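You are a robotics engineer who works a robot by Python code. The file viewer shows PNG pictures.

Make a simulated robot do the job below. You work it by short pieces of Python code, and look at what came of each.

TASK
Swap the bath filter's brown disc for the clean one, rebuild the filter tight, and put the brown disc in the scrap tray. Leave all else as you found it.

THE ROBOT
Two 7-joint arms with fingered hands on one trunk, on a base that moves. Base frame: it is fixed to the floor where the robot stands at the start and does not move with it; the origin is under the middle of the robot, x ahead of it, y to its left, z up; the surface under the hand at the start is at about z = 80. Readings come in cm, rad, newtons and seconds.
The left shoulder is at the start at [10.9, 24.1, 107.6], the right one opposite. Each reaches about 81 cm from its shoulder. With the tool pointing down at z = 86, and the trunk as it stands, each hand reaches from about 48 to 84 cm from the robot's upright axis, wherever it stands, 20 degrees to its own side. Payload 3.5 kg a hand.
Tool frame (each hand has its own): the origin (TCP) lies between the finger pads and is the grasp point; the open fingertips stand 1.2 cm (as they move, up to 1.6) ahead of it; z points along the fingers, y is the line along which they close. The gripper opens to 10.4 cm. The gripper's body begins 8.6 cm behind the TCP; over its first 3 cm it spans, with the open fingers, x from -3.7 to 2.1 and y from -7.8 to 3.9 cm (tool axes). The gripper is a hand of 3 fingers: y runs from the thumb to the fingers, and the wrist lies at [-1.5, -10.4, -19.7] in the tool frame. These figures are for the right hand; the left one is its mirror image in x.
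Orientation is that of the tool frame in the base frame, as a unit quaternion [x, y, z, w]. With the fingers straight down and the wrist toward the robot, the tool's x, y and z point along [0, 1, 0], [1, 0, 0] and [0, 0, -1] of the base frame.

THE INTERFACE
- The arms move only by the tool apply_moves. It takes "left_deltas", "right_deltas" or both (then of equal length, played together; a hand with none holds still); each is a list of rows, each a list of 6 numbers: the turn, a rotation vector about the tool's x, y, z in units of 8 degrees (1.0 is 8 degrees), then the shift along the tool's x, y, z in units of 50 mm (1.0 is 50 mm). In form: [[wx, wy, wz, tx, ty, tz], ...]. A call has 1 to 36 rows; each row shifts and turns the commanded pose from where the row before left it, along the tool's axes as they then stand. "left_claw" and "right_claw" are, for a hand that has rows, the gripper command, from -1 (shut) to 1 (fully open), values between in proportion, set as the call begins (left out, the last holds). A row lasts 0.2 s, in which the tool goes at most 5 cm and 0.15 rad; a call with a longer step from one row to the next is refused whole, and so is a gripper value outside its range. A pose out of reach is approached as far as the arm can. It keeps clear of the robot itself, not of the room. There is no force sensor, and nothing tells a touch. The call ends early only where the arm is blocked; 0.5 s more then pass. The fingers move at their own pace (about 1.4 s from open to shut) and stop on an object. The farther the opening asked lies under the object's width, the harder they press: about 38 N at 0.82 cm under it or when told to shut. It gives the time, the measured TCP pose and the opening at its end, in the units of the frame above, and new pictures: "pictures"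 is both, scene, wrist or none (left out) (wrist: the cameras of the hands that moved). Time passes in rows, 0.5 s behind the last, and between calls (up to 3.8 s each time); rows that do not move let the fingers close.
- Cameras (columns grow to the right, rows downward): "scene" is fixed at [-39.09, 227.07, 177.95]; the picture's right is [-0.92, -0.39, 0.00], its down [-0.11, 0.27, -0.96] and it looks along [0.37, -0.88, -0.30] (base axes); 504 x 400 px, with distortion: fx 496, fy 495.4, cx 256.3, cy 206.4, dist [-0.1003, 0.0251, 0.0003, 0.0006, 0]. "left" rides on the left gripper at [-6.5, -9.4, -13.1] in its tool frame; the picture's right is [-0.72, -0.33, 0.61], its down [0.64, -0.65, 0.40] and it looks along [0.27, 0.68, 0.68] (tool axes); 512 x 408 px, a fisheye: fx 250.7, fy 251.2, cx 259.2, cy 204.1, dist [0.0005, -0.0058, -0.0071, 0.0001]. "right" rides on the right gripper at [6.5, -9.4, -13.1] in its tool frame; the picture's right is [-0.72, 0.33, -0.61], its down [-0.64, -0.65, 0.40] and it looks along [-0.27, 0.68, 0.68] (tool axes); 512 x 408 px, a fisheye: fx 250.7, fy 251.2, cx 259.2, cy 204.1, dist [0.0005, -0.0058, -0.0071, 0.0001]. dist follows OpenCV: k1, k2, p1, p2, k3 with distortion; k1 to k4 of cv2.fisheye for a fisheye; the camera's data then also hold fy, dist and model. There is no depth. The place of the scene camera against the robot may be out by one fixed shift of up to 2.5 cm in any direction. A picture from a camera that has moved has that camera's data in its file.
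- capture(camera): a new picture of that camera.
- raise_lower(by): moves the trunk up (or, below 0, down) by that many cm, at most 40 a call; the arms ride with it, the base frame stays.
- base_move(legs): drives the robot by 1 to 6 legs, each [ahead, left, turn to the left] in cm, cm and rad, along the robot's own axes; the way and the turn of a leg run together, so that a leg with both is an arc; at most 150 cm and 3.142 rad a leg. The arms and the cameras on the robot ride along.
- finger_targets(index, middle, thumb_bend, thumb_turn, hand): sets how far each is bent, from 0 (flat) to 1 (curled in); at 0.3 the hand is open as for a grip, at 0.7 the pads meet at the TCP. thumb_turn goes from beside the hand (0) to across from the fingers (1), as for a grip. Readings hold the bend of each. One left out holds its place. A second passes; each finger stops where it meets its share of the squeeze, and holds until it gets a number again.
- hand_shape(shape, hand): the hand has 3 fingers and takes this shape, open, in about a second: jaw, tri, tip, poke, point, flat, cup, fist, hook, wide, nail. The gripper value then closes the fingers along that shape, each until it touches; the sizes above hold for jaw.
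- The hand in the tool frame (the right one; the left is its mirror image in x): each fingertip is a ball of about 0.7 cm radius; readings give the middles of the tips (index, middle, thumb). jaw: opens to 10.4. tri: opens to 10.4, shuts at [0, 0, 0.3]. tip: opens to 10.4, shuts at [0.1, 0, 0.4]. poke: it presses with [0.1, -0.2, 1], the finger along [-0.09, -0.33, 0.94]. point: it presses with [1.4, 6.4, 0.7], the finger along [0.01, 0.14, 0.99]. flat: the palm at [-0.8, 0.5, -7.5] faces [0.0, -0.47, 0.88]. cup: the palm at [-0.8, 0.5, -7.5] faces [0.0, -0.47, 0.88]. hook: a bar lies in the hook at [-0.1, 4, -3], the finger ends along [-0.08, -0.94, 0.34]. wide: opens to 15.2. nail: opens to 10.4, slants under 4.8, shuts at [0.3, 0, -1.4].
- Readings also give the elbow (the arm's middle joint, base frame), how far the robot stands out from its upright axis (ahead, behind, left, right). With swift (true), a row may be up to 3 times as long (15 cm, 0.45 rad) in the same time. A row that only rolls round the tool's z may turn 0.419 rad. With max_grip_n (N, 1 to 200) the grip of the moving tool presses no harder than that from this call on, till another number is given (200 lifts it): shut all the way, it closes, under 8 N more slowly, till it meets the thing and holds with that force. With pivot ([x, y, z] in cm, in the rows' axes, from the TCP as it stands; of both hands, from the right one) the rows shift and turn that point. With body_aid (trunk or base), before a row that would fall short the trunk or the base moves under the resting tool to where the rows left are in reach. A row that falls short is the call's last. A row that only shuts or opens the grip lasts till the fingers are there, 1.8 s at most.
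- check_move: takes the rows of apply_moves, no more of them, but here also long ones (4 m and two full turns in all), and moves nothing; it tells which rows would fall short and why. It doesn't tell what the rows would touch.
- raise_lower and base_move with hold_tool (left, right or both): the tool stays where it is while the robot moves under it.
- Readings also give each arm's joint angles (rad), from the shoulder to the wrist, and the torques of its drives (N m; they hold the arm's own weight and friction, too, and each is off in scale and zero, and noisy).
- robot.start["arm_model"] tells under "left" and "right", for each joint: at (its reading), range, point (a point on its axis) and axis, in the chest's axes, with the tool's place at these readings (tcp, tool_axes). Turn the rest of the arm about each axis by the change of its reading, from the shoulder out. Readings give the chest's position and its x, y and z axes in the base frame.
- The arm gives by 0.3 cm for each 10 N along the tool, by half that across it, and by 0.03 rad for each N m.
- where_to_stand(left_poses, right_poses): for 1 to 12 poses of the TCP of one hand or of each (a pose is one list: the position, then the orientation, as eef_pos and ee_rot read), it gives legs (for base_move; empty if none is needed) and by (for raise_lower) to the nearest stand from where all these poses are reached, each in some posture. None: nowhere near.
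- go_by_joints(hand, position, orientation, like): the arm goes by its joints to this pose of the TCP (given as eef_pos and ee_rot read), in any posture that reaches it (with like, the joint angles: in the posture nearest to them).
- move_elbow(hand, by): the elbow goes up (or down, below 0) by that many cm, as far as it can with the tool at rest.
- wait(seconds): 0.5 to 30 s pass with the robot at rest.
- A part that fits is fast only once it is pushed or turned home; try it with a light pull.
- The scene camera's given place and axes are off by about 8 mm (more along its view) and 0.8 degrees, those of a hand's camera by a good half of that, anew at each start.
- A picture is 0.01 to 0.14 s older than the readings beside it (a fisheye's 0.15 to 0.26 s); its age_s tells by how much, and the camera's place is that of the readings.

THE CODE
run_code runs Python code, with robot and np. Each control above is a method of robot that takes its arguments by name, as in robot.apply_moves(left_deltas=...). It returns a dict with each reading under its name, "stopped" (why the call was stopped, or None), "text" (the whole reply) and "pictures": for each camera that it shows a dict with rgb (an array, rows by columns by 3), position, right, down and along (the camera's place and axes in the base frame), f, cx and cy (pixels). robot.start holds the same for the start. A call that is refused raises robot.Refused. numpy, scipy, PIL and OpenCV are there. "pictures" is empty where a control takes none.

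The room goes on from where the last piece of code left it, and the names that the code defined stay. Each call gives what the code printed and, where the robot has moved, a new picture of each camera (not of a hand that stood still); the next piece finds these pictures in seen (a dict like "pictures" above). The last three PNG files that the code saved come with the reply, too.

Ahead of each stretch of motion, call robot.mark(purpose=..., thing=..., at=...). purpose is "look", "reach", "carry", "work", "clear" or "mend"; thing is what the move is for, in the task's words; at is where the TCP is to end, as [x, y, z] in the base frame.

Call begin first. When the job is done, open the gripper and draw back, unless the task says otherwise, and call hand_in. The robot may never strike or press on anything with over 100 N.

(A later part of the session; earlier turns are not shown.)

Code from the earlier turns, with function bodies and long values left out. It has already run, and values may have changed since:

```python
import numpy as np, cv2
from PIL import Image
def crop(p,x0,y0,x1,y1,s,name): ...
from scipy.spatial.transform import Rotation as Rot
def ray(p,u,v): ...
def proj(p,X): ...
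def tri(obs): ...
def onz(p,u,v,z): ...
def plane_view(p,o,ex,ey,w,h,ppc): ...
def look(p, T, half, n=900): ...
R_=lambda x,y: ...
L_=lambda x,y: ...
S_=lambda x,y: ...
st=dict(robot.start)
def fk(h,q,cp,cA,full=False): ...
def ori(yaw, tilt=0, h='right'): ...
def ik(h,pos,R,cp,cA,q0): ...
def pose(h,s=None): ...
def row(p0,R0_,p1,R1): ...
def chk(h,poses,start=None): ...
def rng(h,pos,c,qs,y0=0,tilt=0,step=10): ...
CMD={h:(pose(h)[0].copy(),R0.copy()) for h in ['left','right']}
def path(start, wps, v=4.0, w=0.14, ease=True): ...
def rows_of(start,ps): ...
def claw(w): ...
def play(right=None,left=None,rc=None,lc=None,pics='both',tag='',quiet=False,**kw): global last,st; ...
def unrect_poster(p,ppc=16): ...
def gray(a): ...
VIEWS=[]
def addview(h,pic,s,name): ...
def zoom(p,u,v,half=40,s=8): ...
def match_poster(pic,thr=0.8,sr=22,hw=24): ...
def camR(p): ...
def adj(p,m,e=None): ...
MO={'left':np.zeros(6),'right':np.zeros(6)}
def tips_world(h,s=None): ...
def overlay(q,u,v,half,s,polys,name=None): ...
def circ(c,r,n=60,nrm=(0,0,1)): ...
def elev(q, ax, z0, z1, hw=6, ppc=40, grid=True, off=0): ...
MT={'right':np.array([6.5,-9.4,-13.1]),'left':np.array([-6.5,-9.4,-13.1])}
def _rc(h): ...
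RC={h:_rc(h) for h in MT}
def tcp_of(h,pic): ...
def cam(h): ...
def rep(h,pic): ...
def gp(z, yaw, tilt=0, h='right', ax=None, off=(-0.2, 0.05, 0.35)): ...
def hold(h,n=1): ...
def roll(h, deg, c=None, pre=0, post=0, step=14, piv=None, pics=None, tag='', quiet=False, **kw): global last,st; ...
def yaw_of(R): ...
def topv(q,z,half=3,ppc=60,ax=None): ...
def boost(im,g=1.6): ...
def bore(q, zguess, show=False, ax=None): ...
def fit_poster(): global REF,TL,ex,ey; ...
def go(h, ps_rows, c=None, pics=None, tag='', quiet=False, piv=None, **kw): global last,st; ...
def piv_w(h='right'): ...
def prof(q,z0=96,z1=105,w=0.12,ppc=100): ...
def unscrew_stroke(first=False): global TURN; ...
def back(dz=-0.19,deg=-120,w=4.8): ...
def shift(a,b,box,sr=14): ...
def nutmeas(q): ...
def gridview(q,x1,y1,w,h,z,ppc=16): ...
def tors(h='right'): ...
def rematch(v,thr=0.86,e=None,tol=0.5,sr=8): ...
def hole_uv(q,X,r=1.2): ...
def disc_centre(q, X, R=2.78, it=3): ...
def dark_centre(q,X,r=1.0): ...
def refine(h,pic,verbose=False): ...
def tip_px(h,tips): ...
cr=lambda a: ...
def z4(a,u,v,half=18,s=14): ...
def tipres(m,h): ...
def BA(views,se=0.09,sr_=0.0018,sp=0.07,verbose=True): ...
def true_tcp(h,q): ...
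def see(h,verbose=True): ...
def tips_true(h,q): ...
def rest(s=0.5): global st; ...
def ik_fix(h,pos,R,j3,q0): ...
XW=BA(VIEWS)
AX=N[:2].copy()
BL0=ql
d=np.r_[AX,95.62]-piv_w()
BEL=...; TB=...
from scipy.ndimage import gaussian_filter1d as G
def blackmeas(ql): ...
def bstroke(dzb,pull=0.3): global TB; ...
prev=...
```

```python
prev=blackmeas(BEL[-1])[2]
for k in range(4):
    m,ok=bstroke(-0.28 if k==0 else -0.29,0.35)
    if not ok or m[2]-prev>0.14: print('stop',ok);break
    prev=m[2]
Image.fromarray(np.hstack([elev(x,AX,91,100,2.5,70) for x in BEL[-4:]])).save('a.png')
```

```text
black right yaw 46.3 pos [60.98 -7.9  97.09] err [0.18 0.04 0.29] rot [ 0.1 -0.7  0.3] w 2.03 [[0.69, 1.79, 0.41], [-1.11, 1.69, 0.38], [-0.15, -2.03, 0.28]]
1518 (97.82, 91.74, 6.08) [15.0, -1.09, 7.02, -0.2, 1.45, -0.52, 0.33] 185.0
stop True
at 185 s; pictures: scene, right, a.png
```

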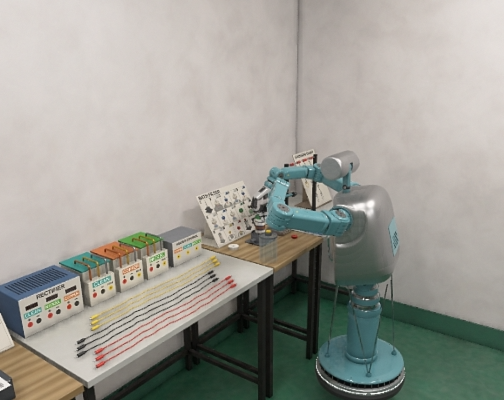

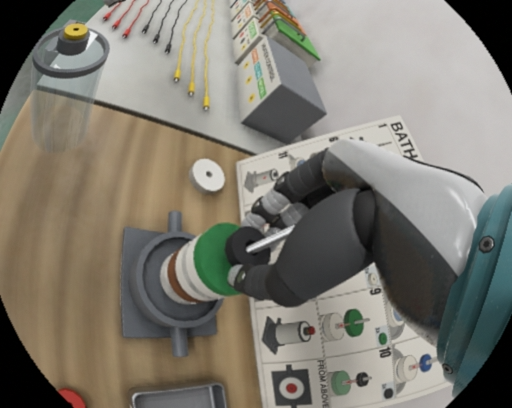

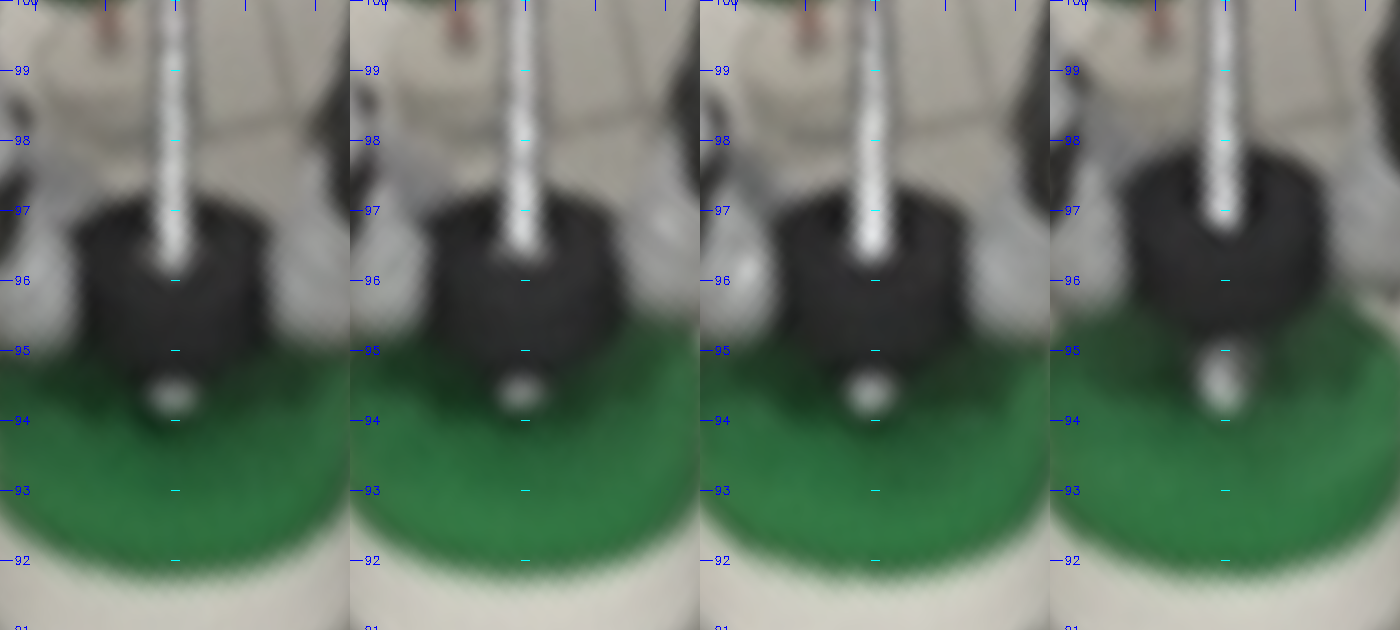

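```python
BLACK_FREE=dict(cmd=(CMD['right'][0].copy(),CMD['right'][1].copy()),st=st,pic=cam('right'))
robot.mark(purpose='carry',thing='black nut: set it aside on the table',at=[46,-11,81.3])
p,R=CMD['right'];p=p+[0.03,-0.08,0]
ps=path(CMD['right'],[(p+[0,0,7.5],R)],v=2)
ps+=path(ps[-1],[([54,-11,103],ori(28)),([47,-11,93],ori(14)),([46,-11,86],ori(12)),([46,-11,82.2],ori(12))])
r=play(right=ps+ps[-1:],tag='black to table');print(tors())
q=see('right');ql=see('left')
Image.fromarray(np.hstack([elev(q,AX,83,103,4.5,45),elev(ql,AX,83,103,4.5,45)])).save('a.png')
```

```text
black to table right n 16 pos [ 45.89 -11.    82.11] err [-0.11  0.   -0.09] rot [-0.3  0.1 -0.1] w 2.16 [[0.59, 1.88, 0.4], [-1.12, 1.51, 0.43], [-0.01, -2.09, 0.33]]
[12.05, -0.2, 5.01, -0.41, -0.86, -0.1, 0.21]
refine 27 [0.17 0.04 0.22] [ 0.04 -0.06  0.14]
 true right [ 46.01 -10.93  82.3 ] minus cmd [0.01 0.07 0.1 ] [-0.24 -0.    0.15]
refine 38 [ 0.03  0.02 -0.19] [ 0.1   0.05 -0.01]
 true left [ 46.93  14.41 100.94] minus cmd [-0.07  0.11 -0.36] [ 0.02 -0.25  0.25]
at 188 s; pictures: scene, right, a.png
```

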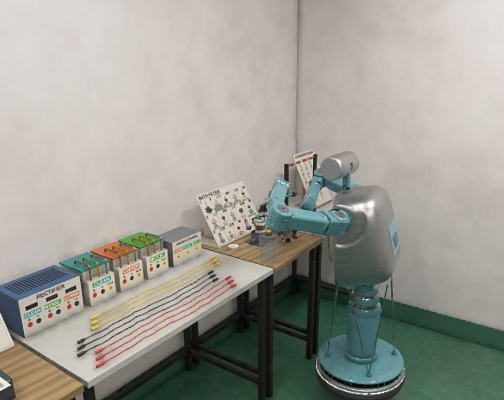

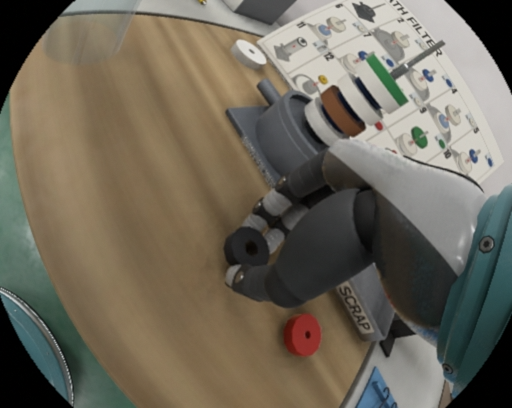

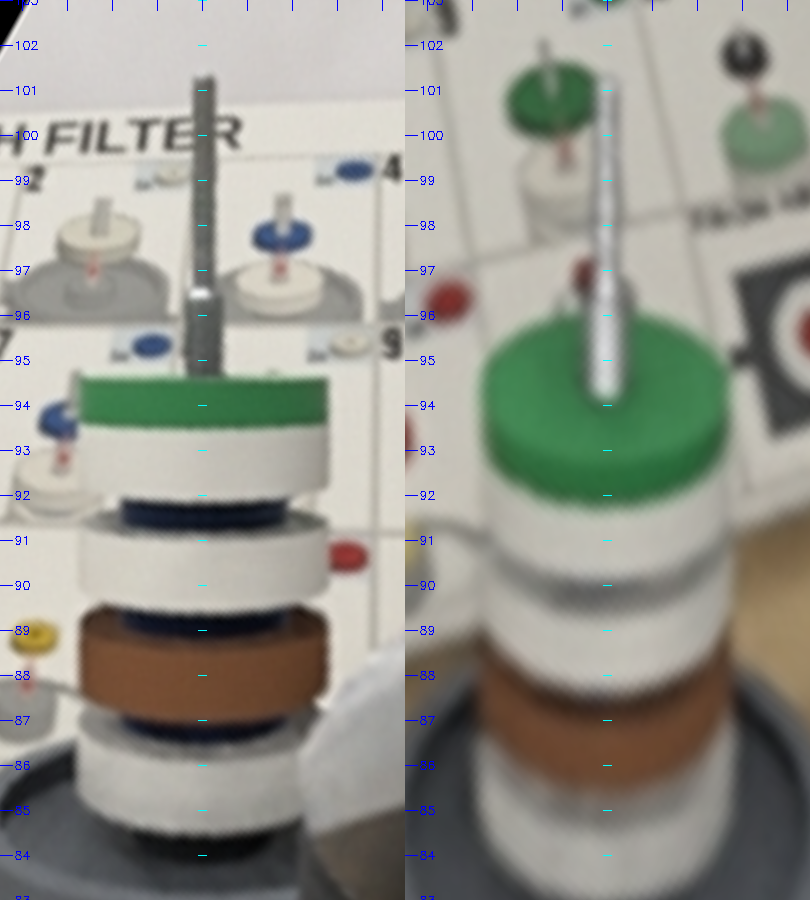

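```python
p,R=CMD['right']
r=play(right=[(p-[0,0,0.6],R),(p-[0,0,1.05],R),(p-[0,0,1.05],R)],tag='down',pics=None);print(tors())
BLACKC=(CMD['right'][0].copy(),CMD['right'][1].copy())
CMD['left']=(CMD['left'][0]+[-0.1,0.07,-0.22],CMD['left'][1])
TL_=21
g=gp(90.6,-30,TL_,'left')
print(chk('left',[(g[0]-10*g[1][:,2],g[1]),g,(g[0]+[0,0,13],g[1]),(np.array([58,22,108]),g[1])],CMD['left'])['text'].split('\n')[0])
robot.mark(purpose='reach',thing='white disc above the brown one, with the parts on top of it',at=g[0].round(1).tolist())
p,R=CMD['right']
rp=hold('right',2)+path(CMD['right'],[(p+[0,0,3.5],R)],v=2)
lp=path(CMD['left'],[(g[0]-11*g[1][:,2]+[0,2,0.5],g[1]),(g[0]-7*g[1][:,2],g[1])])
lp+=path(lp[-1],[g],v=2.2)
r=play(right=rp,left=lp+lp[-1:]*2,rc=claw(5.0),lc=claw(8.0),tag='stack pre')
q=see('right');ql=see('left');print(tips_true('left',ql).round(2),ql['R'].T@(np.r_[AX,90.6]-ql['tcp']))
Image.fromarray(np.hstack([elev(q,AX,85,106,7,42),elev(ql,AX,85,106,7,42)])).save('a.png')
```

```text
down right n 3 pos [ 46.02 -10.93  81.21] err [0.02 0.07 0.06] rot [-0.3 -0.  -0.1] w 2.17 [[0.59, 1.88, 0.4], [-1.12, 1.51, 0.43], [-0.01, -2.09, 0.33]]
[10.73, -0.41, 4.11, -0.53, -0.67, -0.2, 0.18]
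every row is in reach
stack pre right n 16 pos [ 45.88 -11.08  84.81] err [-0.12 -0.08  0.16] rot [-0.3 -0.  -0.1] w 4.83 [[0.61, 3.2, 0.35], [-1.09, 3.22, 0.38], [-0.11, -3.39, 0.3]]
stack pre left n 16 pos [60.94 -8.08 90.97] err [ 0.14 -0.12 -0.03] rot [ 0.3 -0.1 -0.3] w 8.13 [[-0.62, 4.72, 0.39], [0.99, 4.75, 0.42], [0.03, -4.74, 0.26]]
refine 18 [ 0.08  0.07 -0.01] [ 0.01 -0.01  0.11]
 true right [ 45.96 -10.97  84.74] minus cmd [-0.04  0.03  0.09] [-0.19  0.    0.1 ]
refine 26 [-0.13  0.07  0.08] [ 0.18  0.   -0.08]
 true left [61.   -7.92 91.08] minus cmd [0.2  0.04 0.08] [ 0.28 -0.06 -0.3 ]
[[ 64.71 -10.92  90.93]
 [ 65.49  -9.65  90.33]
 [ 56.87  -5.58  90.83]] [ 0.10079211 -0.09860302  0.47322728]
at 192 s; pictures: scene, right, left, a.png
```

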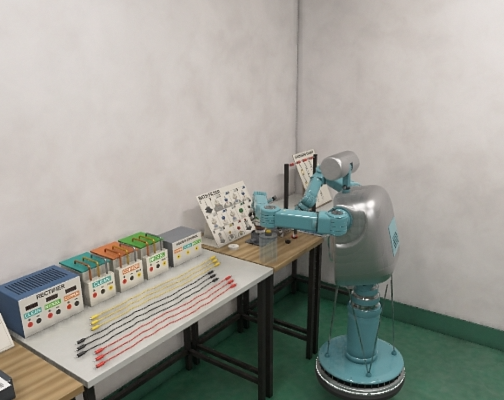

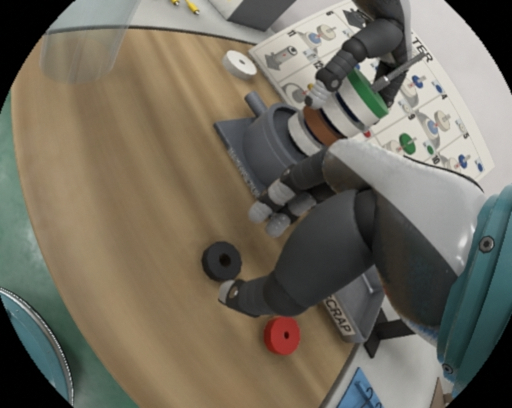

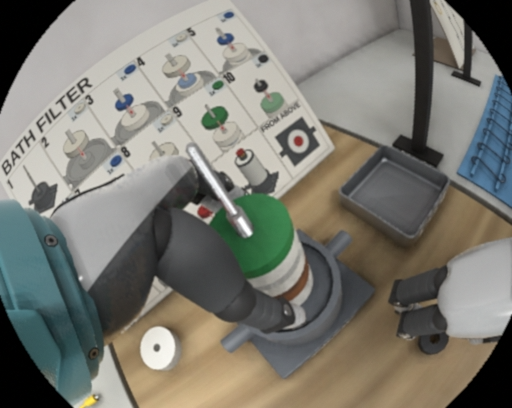

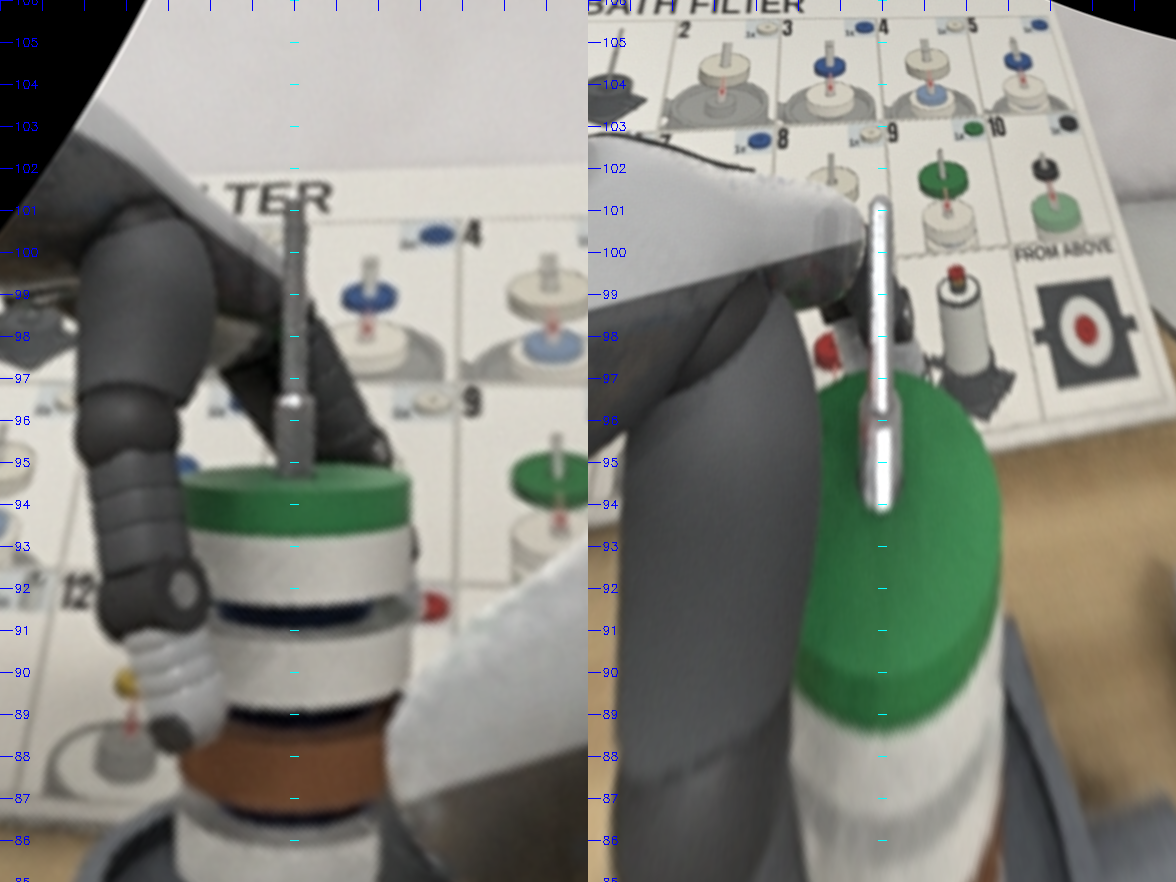

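```python
addview('left',cam('left'),st,'l5');rematch(VIEWS[-1],e=ql['e']);VIEWS[-1]['obs']['clean']=dark_centre(ql,XW['clean'])
addview('right',cam('right'),st,'r11');rematch(VIEWS[-1],e=q['e'])
p,R=CMD['left'];p=p+R@[-0.08,-0.14,0.12];STACKC=(p.copy(),R.copy())
r=play(left=[(p,R)]*7,lc=-1,tag='grip stack',pics=None,max_grip_n=14);print(tors('left'))
q0=see('right',False);ql0=see('left');print(ql0['R'].T@(np.r_[AX,90.6]-ql0['tcp']))
robot.mark(purpose='carry',thing='upper discs, spacer and green plate: lift them off the rod',at=[58,22,108])
if st['left_width']>4.5 and st['left_width']<6:
    r=play(left=[(p+[0,0,d],R) for d in(0.3,0.8,1.5,1.5,1.5)],tag='lift',pics='both');print(tors('left'))
q=see('right',False);ql=see('left')
Image.fromarray(np.hstack([elev(q0,AX,86,102,5,50),elev(q,AX,86,102,5,50),elev(ql,AX,86,102,5,50)])).save('a.png')
```

```text
grip stack left n 7 pos [60.78 -7.94 90.98] err [0.16 0.05 0.06] rot [ 0.3 -0.1 -0.3] w 4.91 [[-0.62, 3.24, 0.37], [1.11, 3.29, 0.41], [-0.06, -3.06, 0.3]]
[13.64, -0.42, 6.4, -0.7, -0.07, 0.81, 0.13]
refine 26 [-0.01  0.06 -0.05] [ 0.04  0.02 -0.06]
 true left [60.77 -8.03 91.02] minus cmd [ 0.15 -0.03  0.1 ] [ 0.26 -0.07 -0.31]
[0.26923991 0.04165217 0.34306076]
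lift left n 5 pos [60.64 -8.06 92.33] err [ 0.02 -0.07 -0.09] rot [ 0.2 -0.2 -0.2] w 4.7 [[-0.64, 3.08, 0.45], [1.25, 3.24, 0.35], [-0.06, -3.06, 0.3]]
[14.14, -2.04, 7.14, -0.22, 0.36, 0.83, 0.09]
refine 26 [-0.05  0.12  0.08] [ 0.14  0.16 -0.14]
 true left [60.68 -8.09 92.38] minus cmd [ 0.06 -0.09 -0.03] [ 0.26 -0.06 -0.29]
at 196 s; pictures: scene, left, a.png
```

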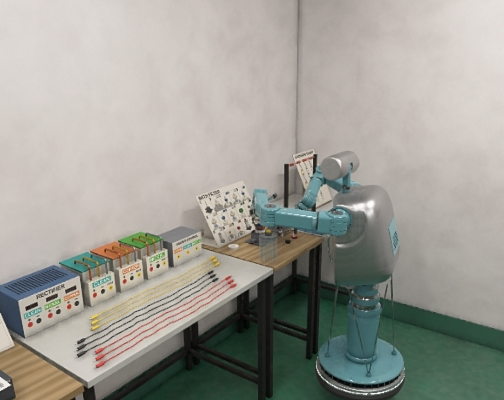

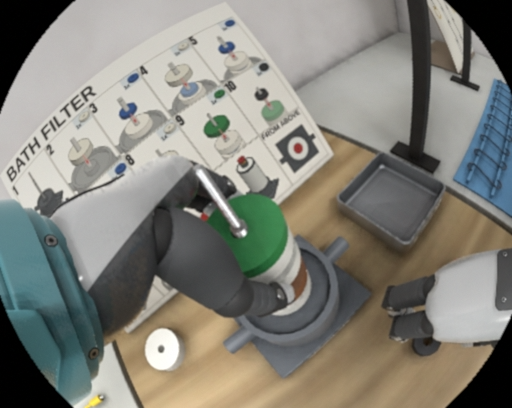

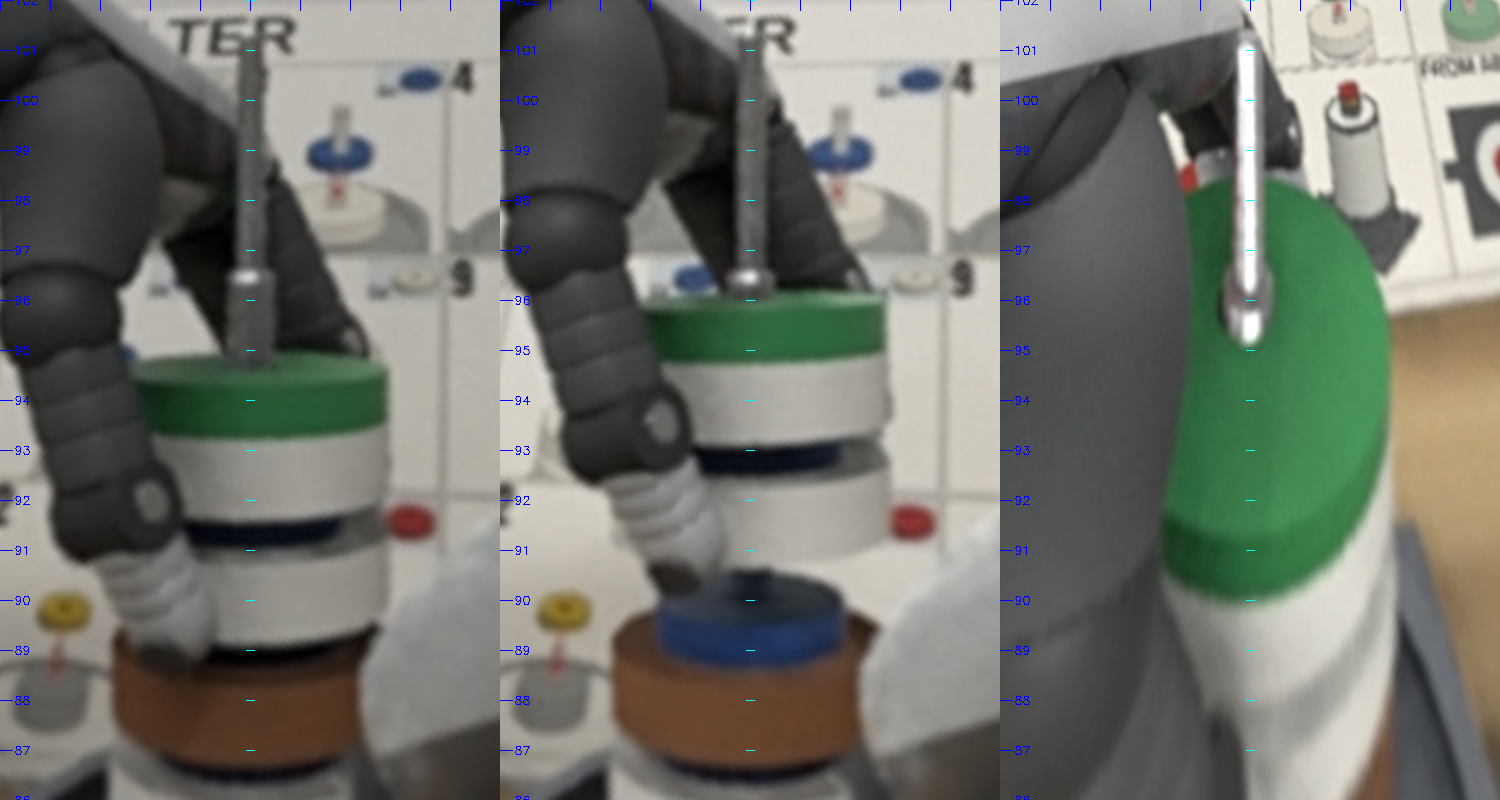

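```python
p,R=STACKC
r=play(left=[(p+[0.03,0.04,d],R) for d in(2.2,3.5,5,6.5,7.6,8.2,8.2,8.2)],tag='lift',pics='both');print(tors('left'))
q=see('right',False);ql=see('left')
Image.fromarray(np.hstack([elev(q,AX,92,106,5,60),elev(ql,AX,92,106,5,60)])).save('a.png')
```

```text
lift left n 8 pos [60.59 -8.01 99.17] err [-0.06 -0.06  0.05] rot [ 0.3 -0.1 -0.3] w 4.72 [[-0.64, 3.08, 0.45], [1.25, 3.24, 0.35], [-0.06, -3.06, 0.3]]
[14.06, 0.75, 6.26, -1.51, -0.06, 0.87, 0.13]
refine 19 [-0.01  0.   -0.07] [ 0.11  0.08 -0.15]
 true left [60.62 -8.03 99.17] minus cmd [-0.03 -0.08  0.06] [ 0.32  0.05 -0.3 ]
at 197 s; pictures: scene, left, a.png
```

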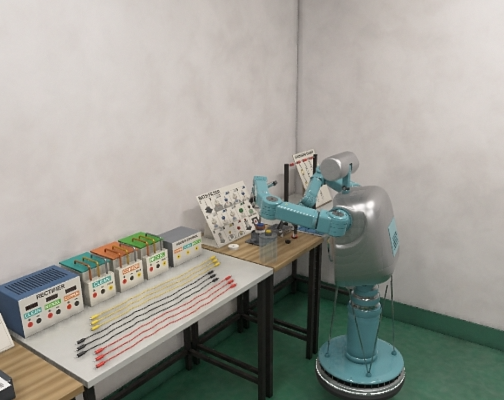

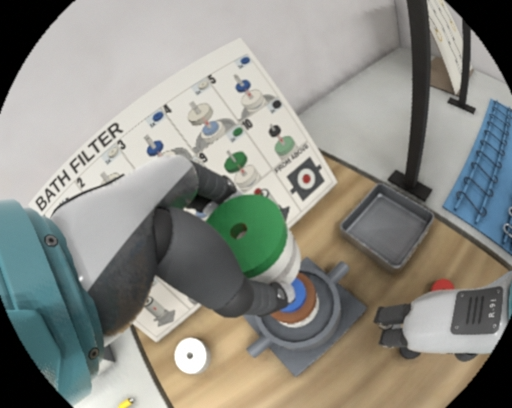

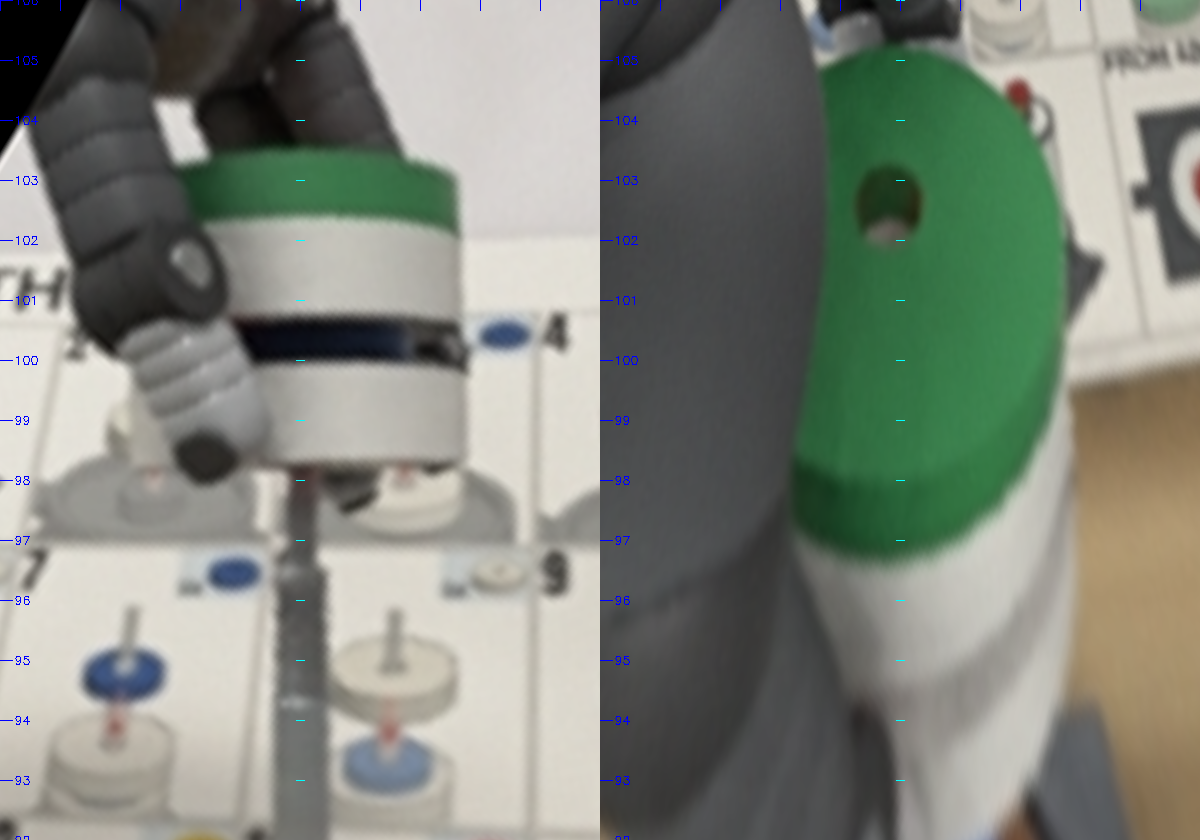

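```python
p,R=STACKC;STACKQ=(q,ql)
WAITL=np.array([48.5,20,104.5])
ps=[(p+[0.03,0.04,d],R) for d in(8.8,10,11.3,12.5,13.2)]
ps+=path(ps[-1],[(np.array([59,0,104.8]),R),(WAITL,R)],v=2.5)
r=play(left=ps+ps[-1:]*2,tag='stack aside');print(tors('left'))
q=see('right',False);ql=see('left')
Image.fromarray(np.hstack([elev(q,AX,83,103,4.5,45),elev(ql,AX,83,103,4.5,45)])).save('a.png')
Image.fromarray(np.hstack([zoom(x,255,245,60,5) for x in(STACKQ[1],ql)])).save('b.png')
Image.fromarray(np.hstack([elev(q,AX,85,92,4,100,off=1.85),elev(q,AX,85,92,4,100,off=2.78)])).save('c.png')
```

```text
stack aside left n 21 pos [ 48.48  19.85 104.47] err [-0.02 -0.15 -0.03] rot [ 0.2 -0.2 -0.2] w 4.69 [[-0.64, 3.08, 0.45], [1.05, 3.19, 0.39], [-0.06, -3.06, 0.3]]
[8.01, -1.84, 6.07, -2.06, 0.02, 0.91, 0.02]
refine 38 [-0.06  0.02  0.05] [ 0.06 -0.06  0.01]
 true left [ 48.49  19.86 104.45] minus cmd [-0.01 -0.14 -0.05] [ 0.24 -0.12 -0.18]
at 202 s; pictures: scene, left, a.png, b.png, c.png
```

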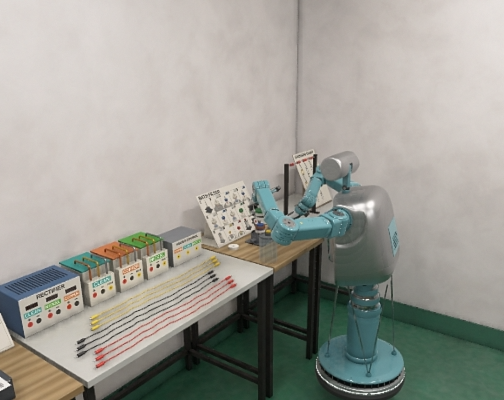

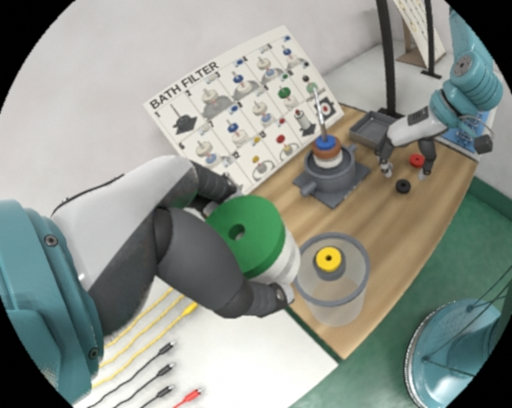

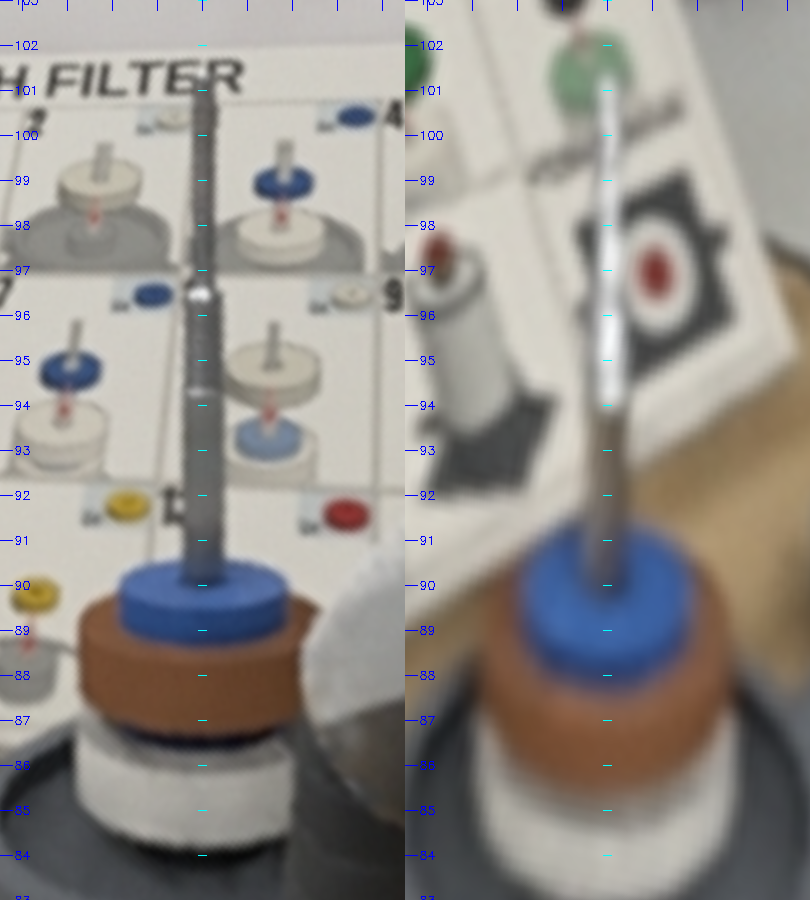

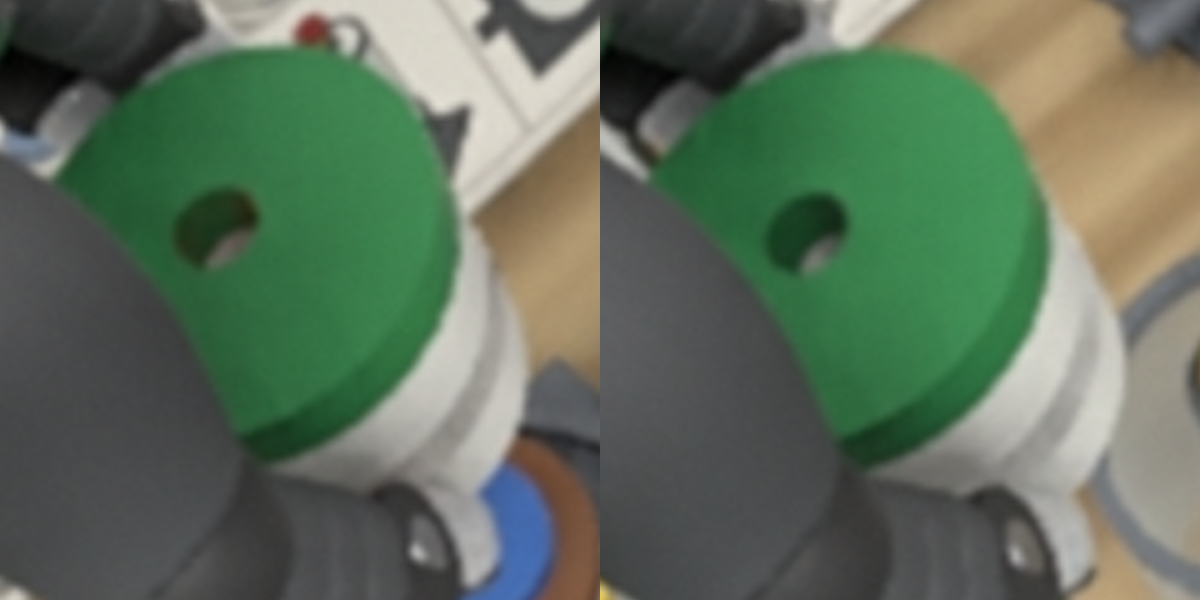

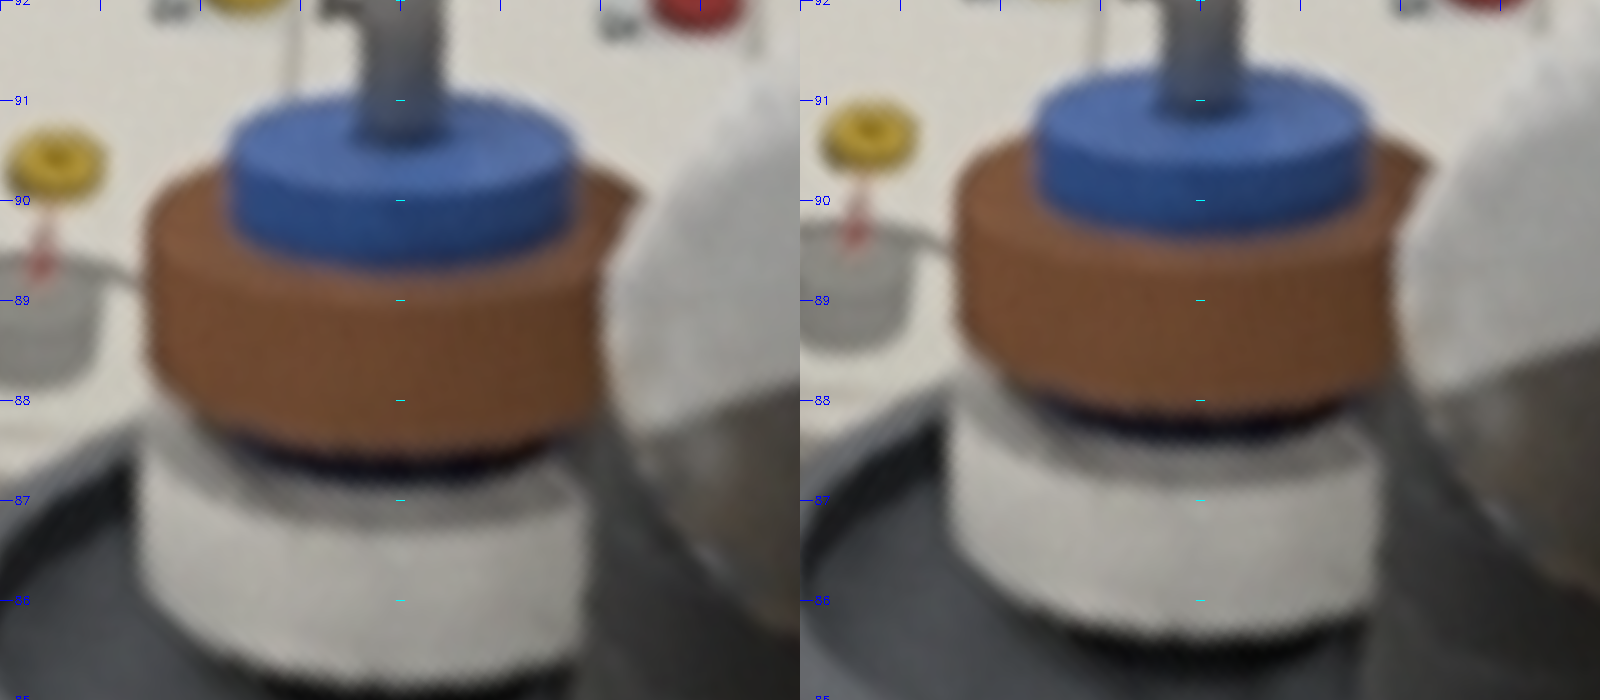

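```python
addview('left',cam('left'),st,'l6');rematch(VIEWS[-1],e=ql['e']);LW0=ql
def stackshift(a,b):
    A=zoom(a,245,235,40,8);B=zoom(b,245,235,40,8)
    return [tuple(np.round(np.array(shift(gray(A),gray(B),bx,40)[:2])/8,2)) for bx in[(170,230,340,400),(500,330,590,520)]]
# tray corners
qt=[v for v in VIEWS if v['name']=='l5'][0]['q'];qu=[v for v in VIEWS if v['name']=='r0'][0]['q']
Image.fromarray(np.hstack([gridview(x,68,-14,28,22,82.9,28) for x in(qt,qu)])).save('b.png')
g=gp(88.75,-45,21)
print(chk('right',[([50,-15,95],ori(-25,12)),(g[0]-8*g[1][:,2],g[1]),g,(g[0]+[0,0,15],g[1]),gp(100,-56,21,ax=(57,-25)),gp(81.2,-56,21,ax=(57,-25))],CMD['right'])['text'].split('\n')[0])
robot.mark(purpose='reach',thing='brown disc',at=g[0].round(1).tolist())
ps=path(CMD['right'],[([46.5,-12,89],ori(5,4)),([51,-14.5,95.5],ori(-30,15)),(g[0]-8*g[1][:,2],g[1])])
ps+=path(ps[-1],[g],v=2.4)
r=play(right=ps+ps[-1:]*2,rc=claw(7.6),tag='brown pre')
q=see('right');ql=see('left',False);print(tips_true('right',q).round(2),q['R'].T@(np.r_[AX,88.75]-q['tcp']),stackshift(LW0,ql))
Image.fromarray(np.hstack([elev(q,AX,82,104,6,42),elev(ql,AX,82,104,6,42)])).save('a.png')
```

```text
Traceback (most recent call last):
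  File "code56", line 7, in <module>
    qt=[v for v in VIEWS if v['name']=='l5'][0]['q'];qu=[v for v in VIEWS if v['name']=='r0'][0]['q']
       ~~~~~~~~~~~~~~~~~~~~~~~~~~~~~~~~~~~~~~~~^^^^^
KeyError: 'q'
at 202 s; pictures: none, as the robot has not moved
```

```python
XW=BA(VIEWS,verbose=False);N=XW['nut'];AX=N[:2].copy();print(N,XW['clean'],MO)
VQ=lambda n:[v for v in VIEWS if v['name']==n][0]['q']
Image.fromarray(np.hstack([gridview(VQ(x),68,-14,28,22,82.9,28) for x in('l5','r0')])).save('b.png')
g=gp(88.75,-45,21)
t=chk('right',[([50,-15,95],ori(-25,12)),(g[0]-8*g[1][:,2],g[1]),g,(g[0]+[0,0,15],g[1]),gp(100,-56,21,ax=(57,-25)),gp(81.2,-56,21,ax=(57,-25))],CMD['right'])['text'].split('\n')[0];print(t)
assert t.startswith('every')
robot.mark(purpose='reach',thing='brown disc',at=g[0].round(1).tolist())
ps=path(CMD['right'],[([46.5,-12,89],ori(5,4)),([51,-14.5,95.5],ori(-30,15)),(g[0]-8*g[1][:,2],g[1])])
ps+=path(ps[-1],[g],v=2.4)
r=play(right=ps+ps[-1:]*2,rc=claw(7.6),tag='brown pre')
q=see('right');ql=see('left',False);print(tips_true('right',q).round(2),q['R'].T@(np.r_[AX,88.75]-q['tcp']),stackshift(LW0,ql))
Image.fromarray(np.hstack([elev(q,AX,82,104,6,42),elev(ql,AX,82,104,6,42)])).save('a.png')
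```

```text
[ 60.87479287  -7.94481353 101.46887868] [70.17488643  7.11720888 81.34106608] {'left': array([ 2.17287269e-02, -2.47497275e-01, -6.28993144e-01, -4.86342144e-05,
        5.06212001e-03,  5.74848694e-03]), 'right': array([ 0.10181616,  0.20871532,  0.3060857 , -0.00994337,  0.00493977,
        0.00114969])}
every row is in reach
brown pre right n 16 pos [60.85 -7.95 88.99] err [-0.03 -0.08 -0.16] rot [-0.2 -0.1  0.2] w 7.67 [[0.59, 4.54, 0.35], [-1.12, 4.47, 0.41], [0.02, -4.57, 0.31]]
refine 26 [ 0.    0.04 -0.05] [-0.07 -0.03 -0.  ]
 true right [60.82 -7.96 89.09] minus cmd [-0.06 -0.09 -0.06] [-0.26  0.06  0.05]
[[ 64.51 -10.69  88.98]
 [ 63.35 -11.76  88.32]
 [ 57.68  -4.64  88.79]] [-0.07346321  0.0293059   0.33128654] [(np.float64(-0.62), np.float64(0.38)), (np.float64(-0.88), np.float64(0.0))]
at 205 s; pictures: scene, right, b.png, a.png
```

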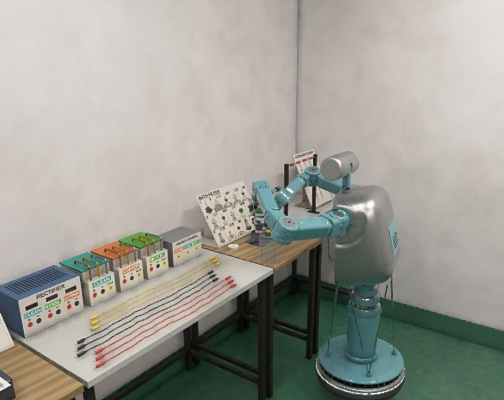

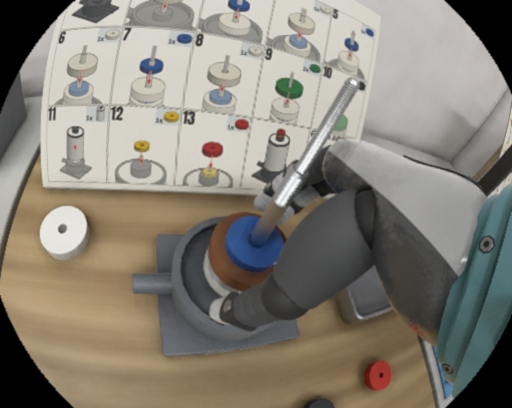

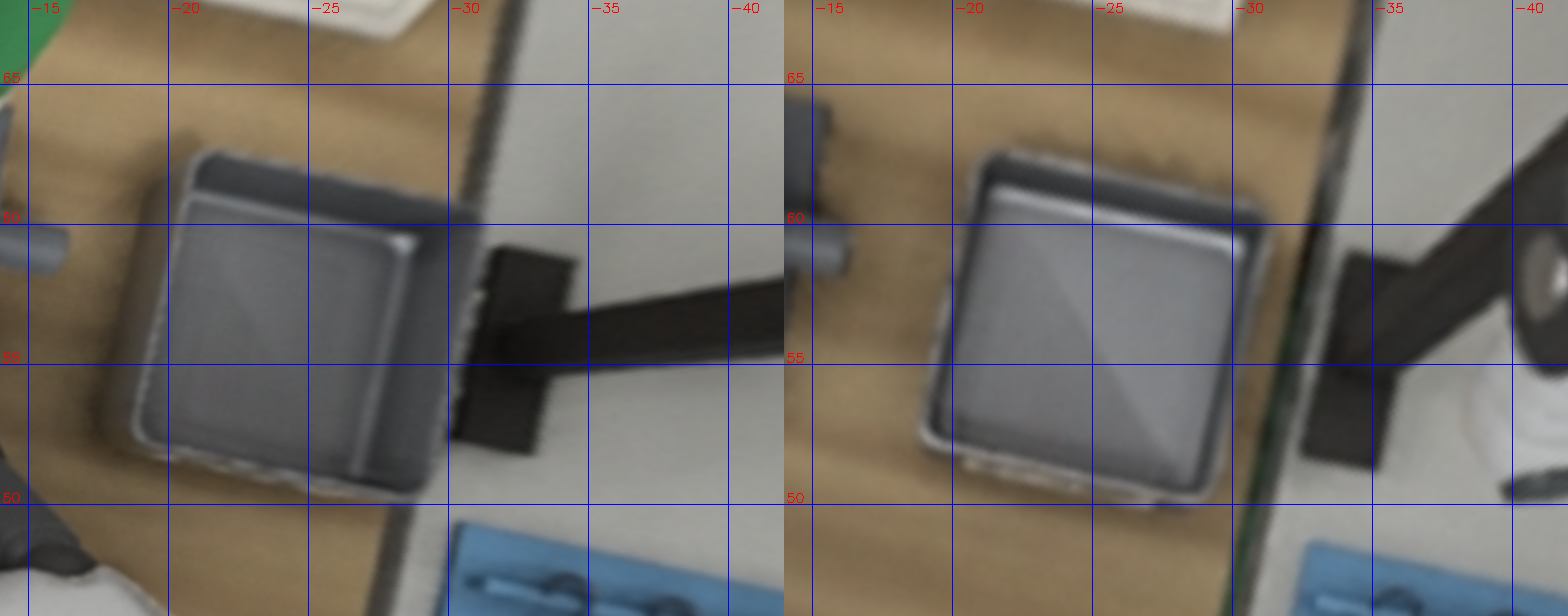

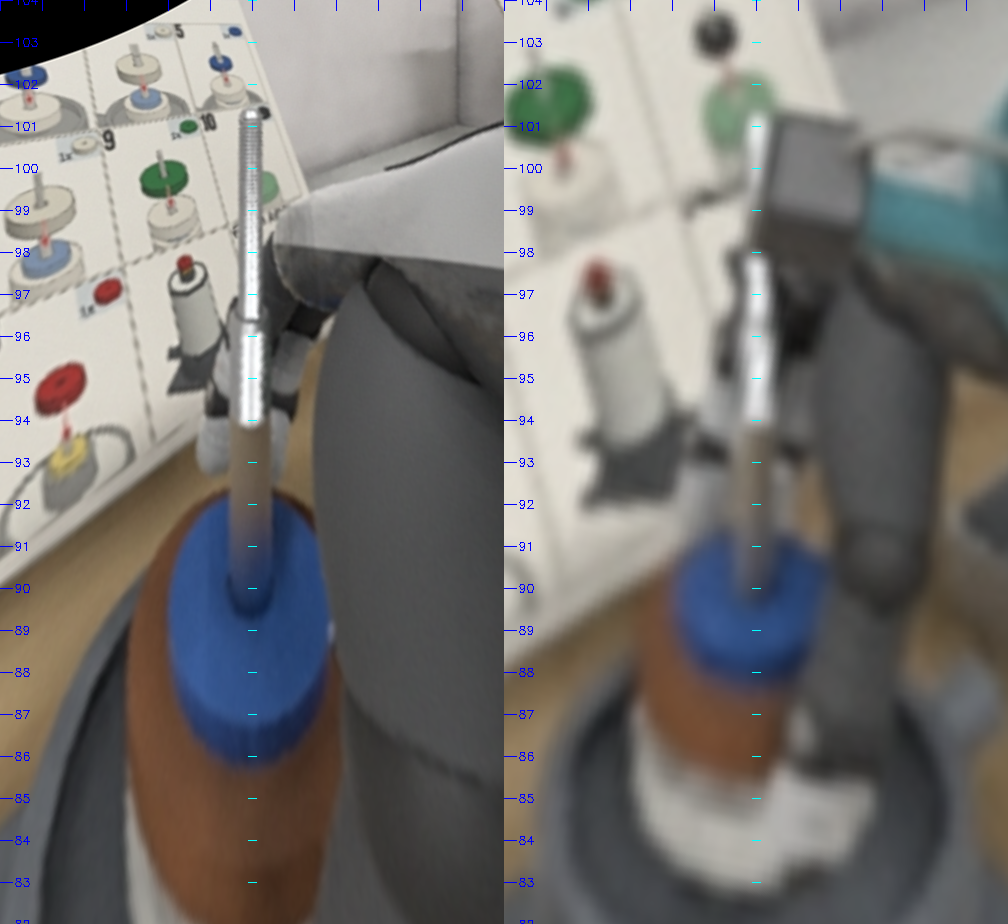

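```python
def held_view(h,pic,R):
    # the picture with its camera placed in a level frame whose origin is the TCP (axes as base axes, hand at orientation R)
    m=MO[h];Rn=R@RC[h]@Rot.from_rotvec(m[3:]).as_matrix();q=dict(pic);q['position']=R@(MT[h]+RC[h]@m[:3]);q['right'],q['down'],q['along']=Rn.T;return q
RL=STACKC[1]
ims=[held_view('left',x,RL) for x in(ql0,STACKQ[1],LW0,ql)]
c0=RL@np.array([0.27,0.04,0.34])
Image.fromarray(np.hstack([elev(x,c0[:2],-7,7,4,50) for x in ims])).save('a.png')
E=[gray(elev(x,c0[:2],-7,7,4,50,grid=False)) for x in ims]
for e in E[1:]: print('hole',shift(E[1],e,(150,130,240,240),20),'green edge',shift(E[1],e,(250,300,370,450),20),'white edge',shift(E[1],e,(270,480,375,640),20),'thumb',shift(E[1],e,(60,300,140,600),20))
print(st['left_fingertips'],st['left_width'],st['left_bend'])
```

```text
hole (np.int64(0), np.int64(0), 1.0) green edge (np.int64(0), np.int64(0), 1.0) white edge (np.int64(0), np.int64(0), 1.0) thumb (np.int64(0), np.int64(0), 1.0)
hole (np.int64(-6), np.int64(0), 0.983) green edge (np.int64(-6), np.int64(-1), 0.903) white edge (np.int64(-11), np.int64(20), 0.752) thumb (np.int64(-4), np.int64(3), 0.97)
hole (np.int64(-8), np.int64(0), 0.981) green edge (np.int64(-8), np.int64(-6), 0.903) white edge (np.int64(-7), np.int64(20), 0.764) thumb (np.int64(0), np.int64(3), 0.974)
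[[-0.64, 3.08, 0.45], [1.05, 3.19, 0.39], [-0.06, -3.06, 0.3]] 4.67 [0.52, 0.51, 0.53, 1.0]
at 205 s; pictures: a.png
```

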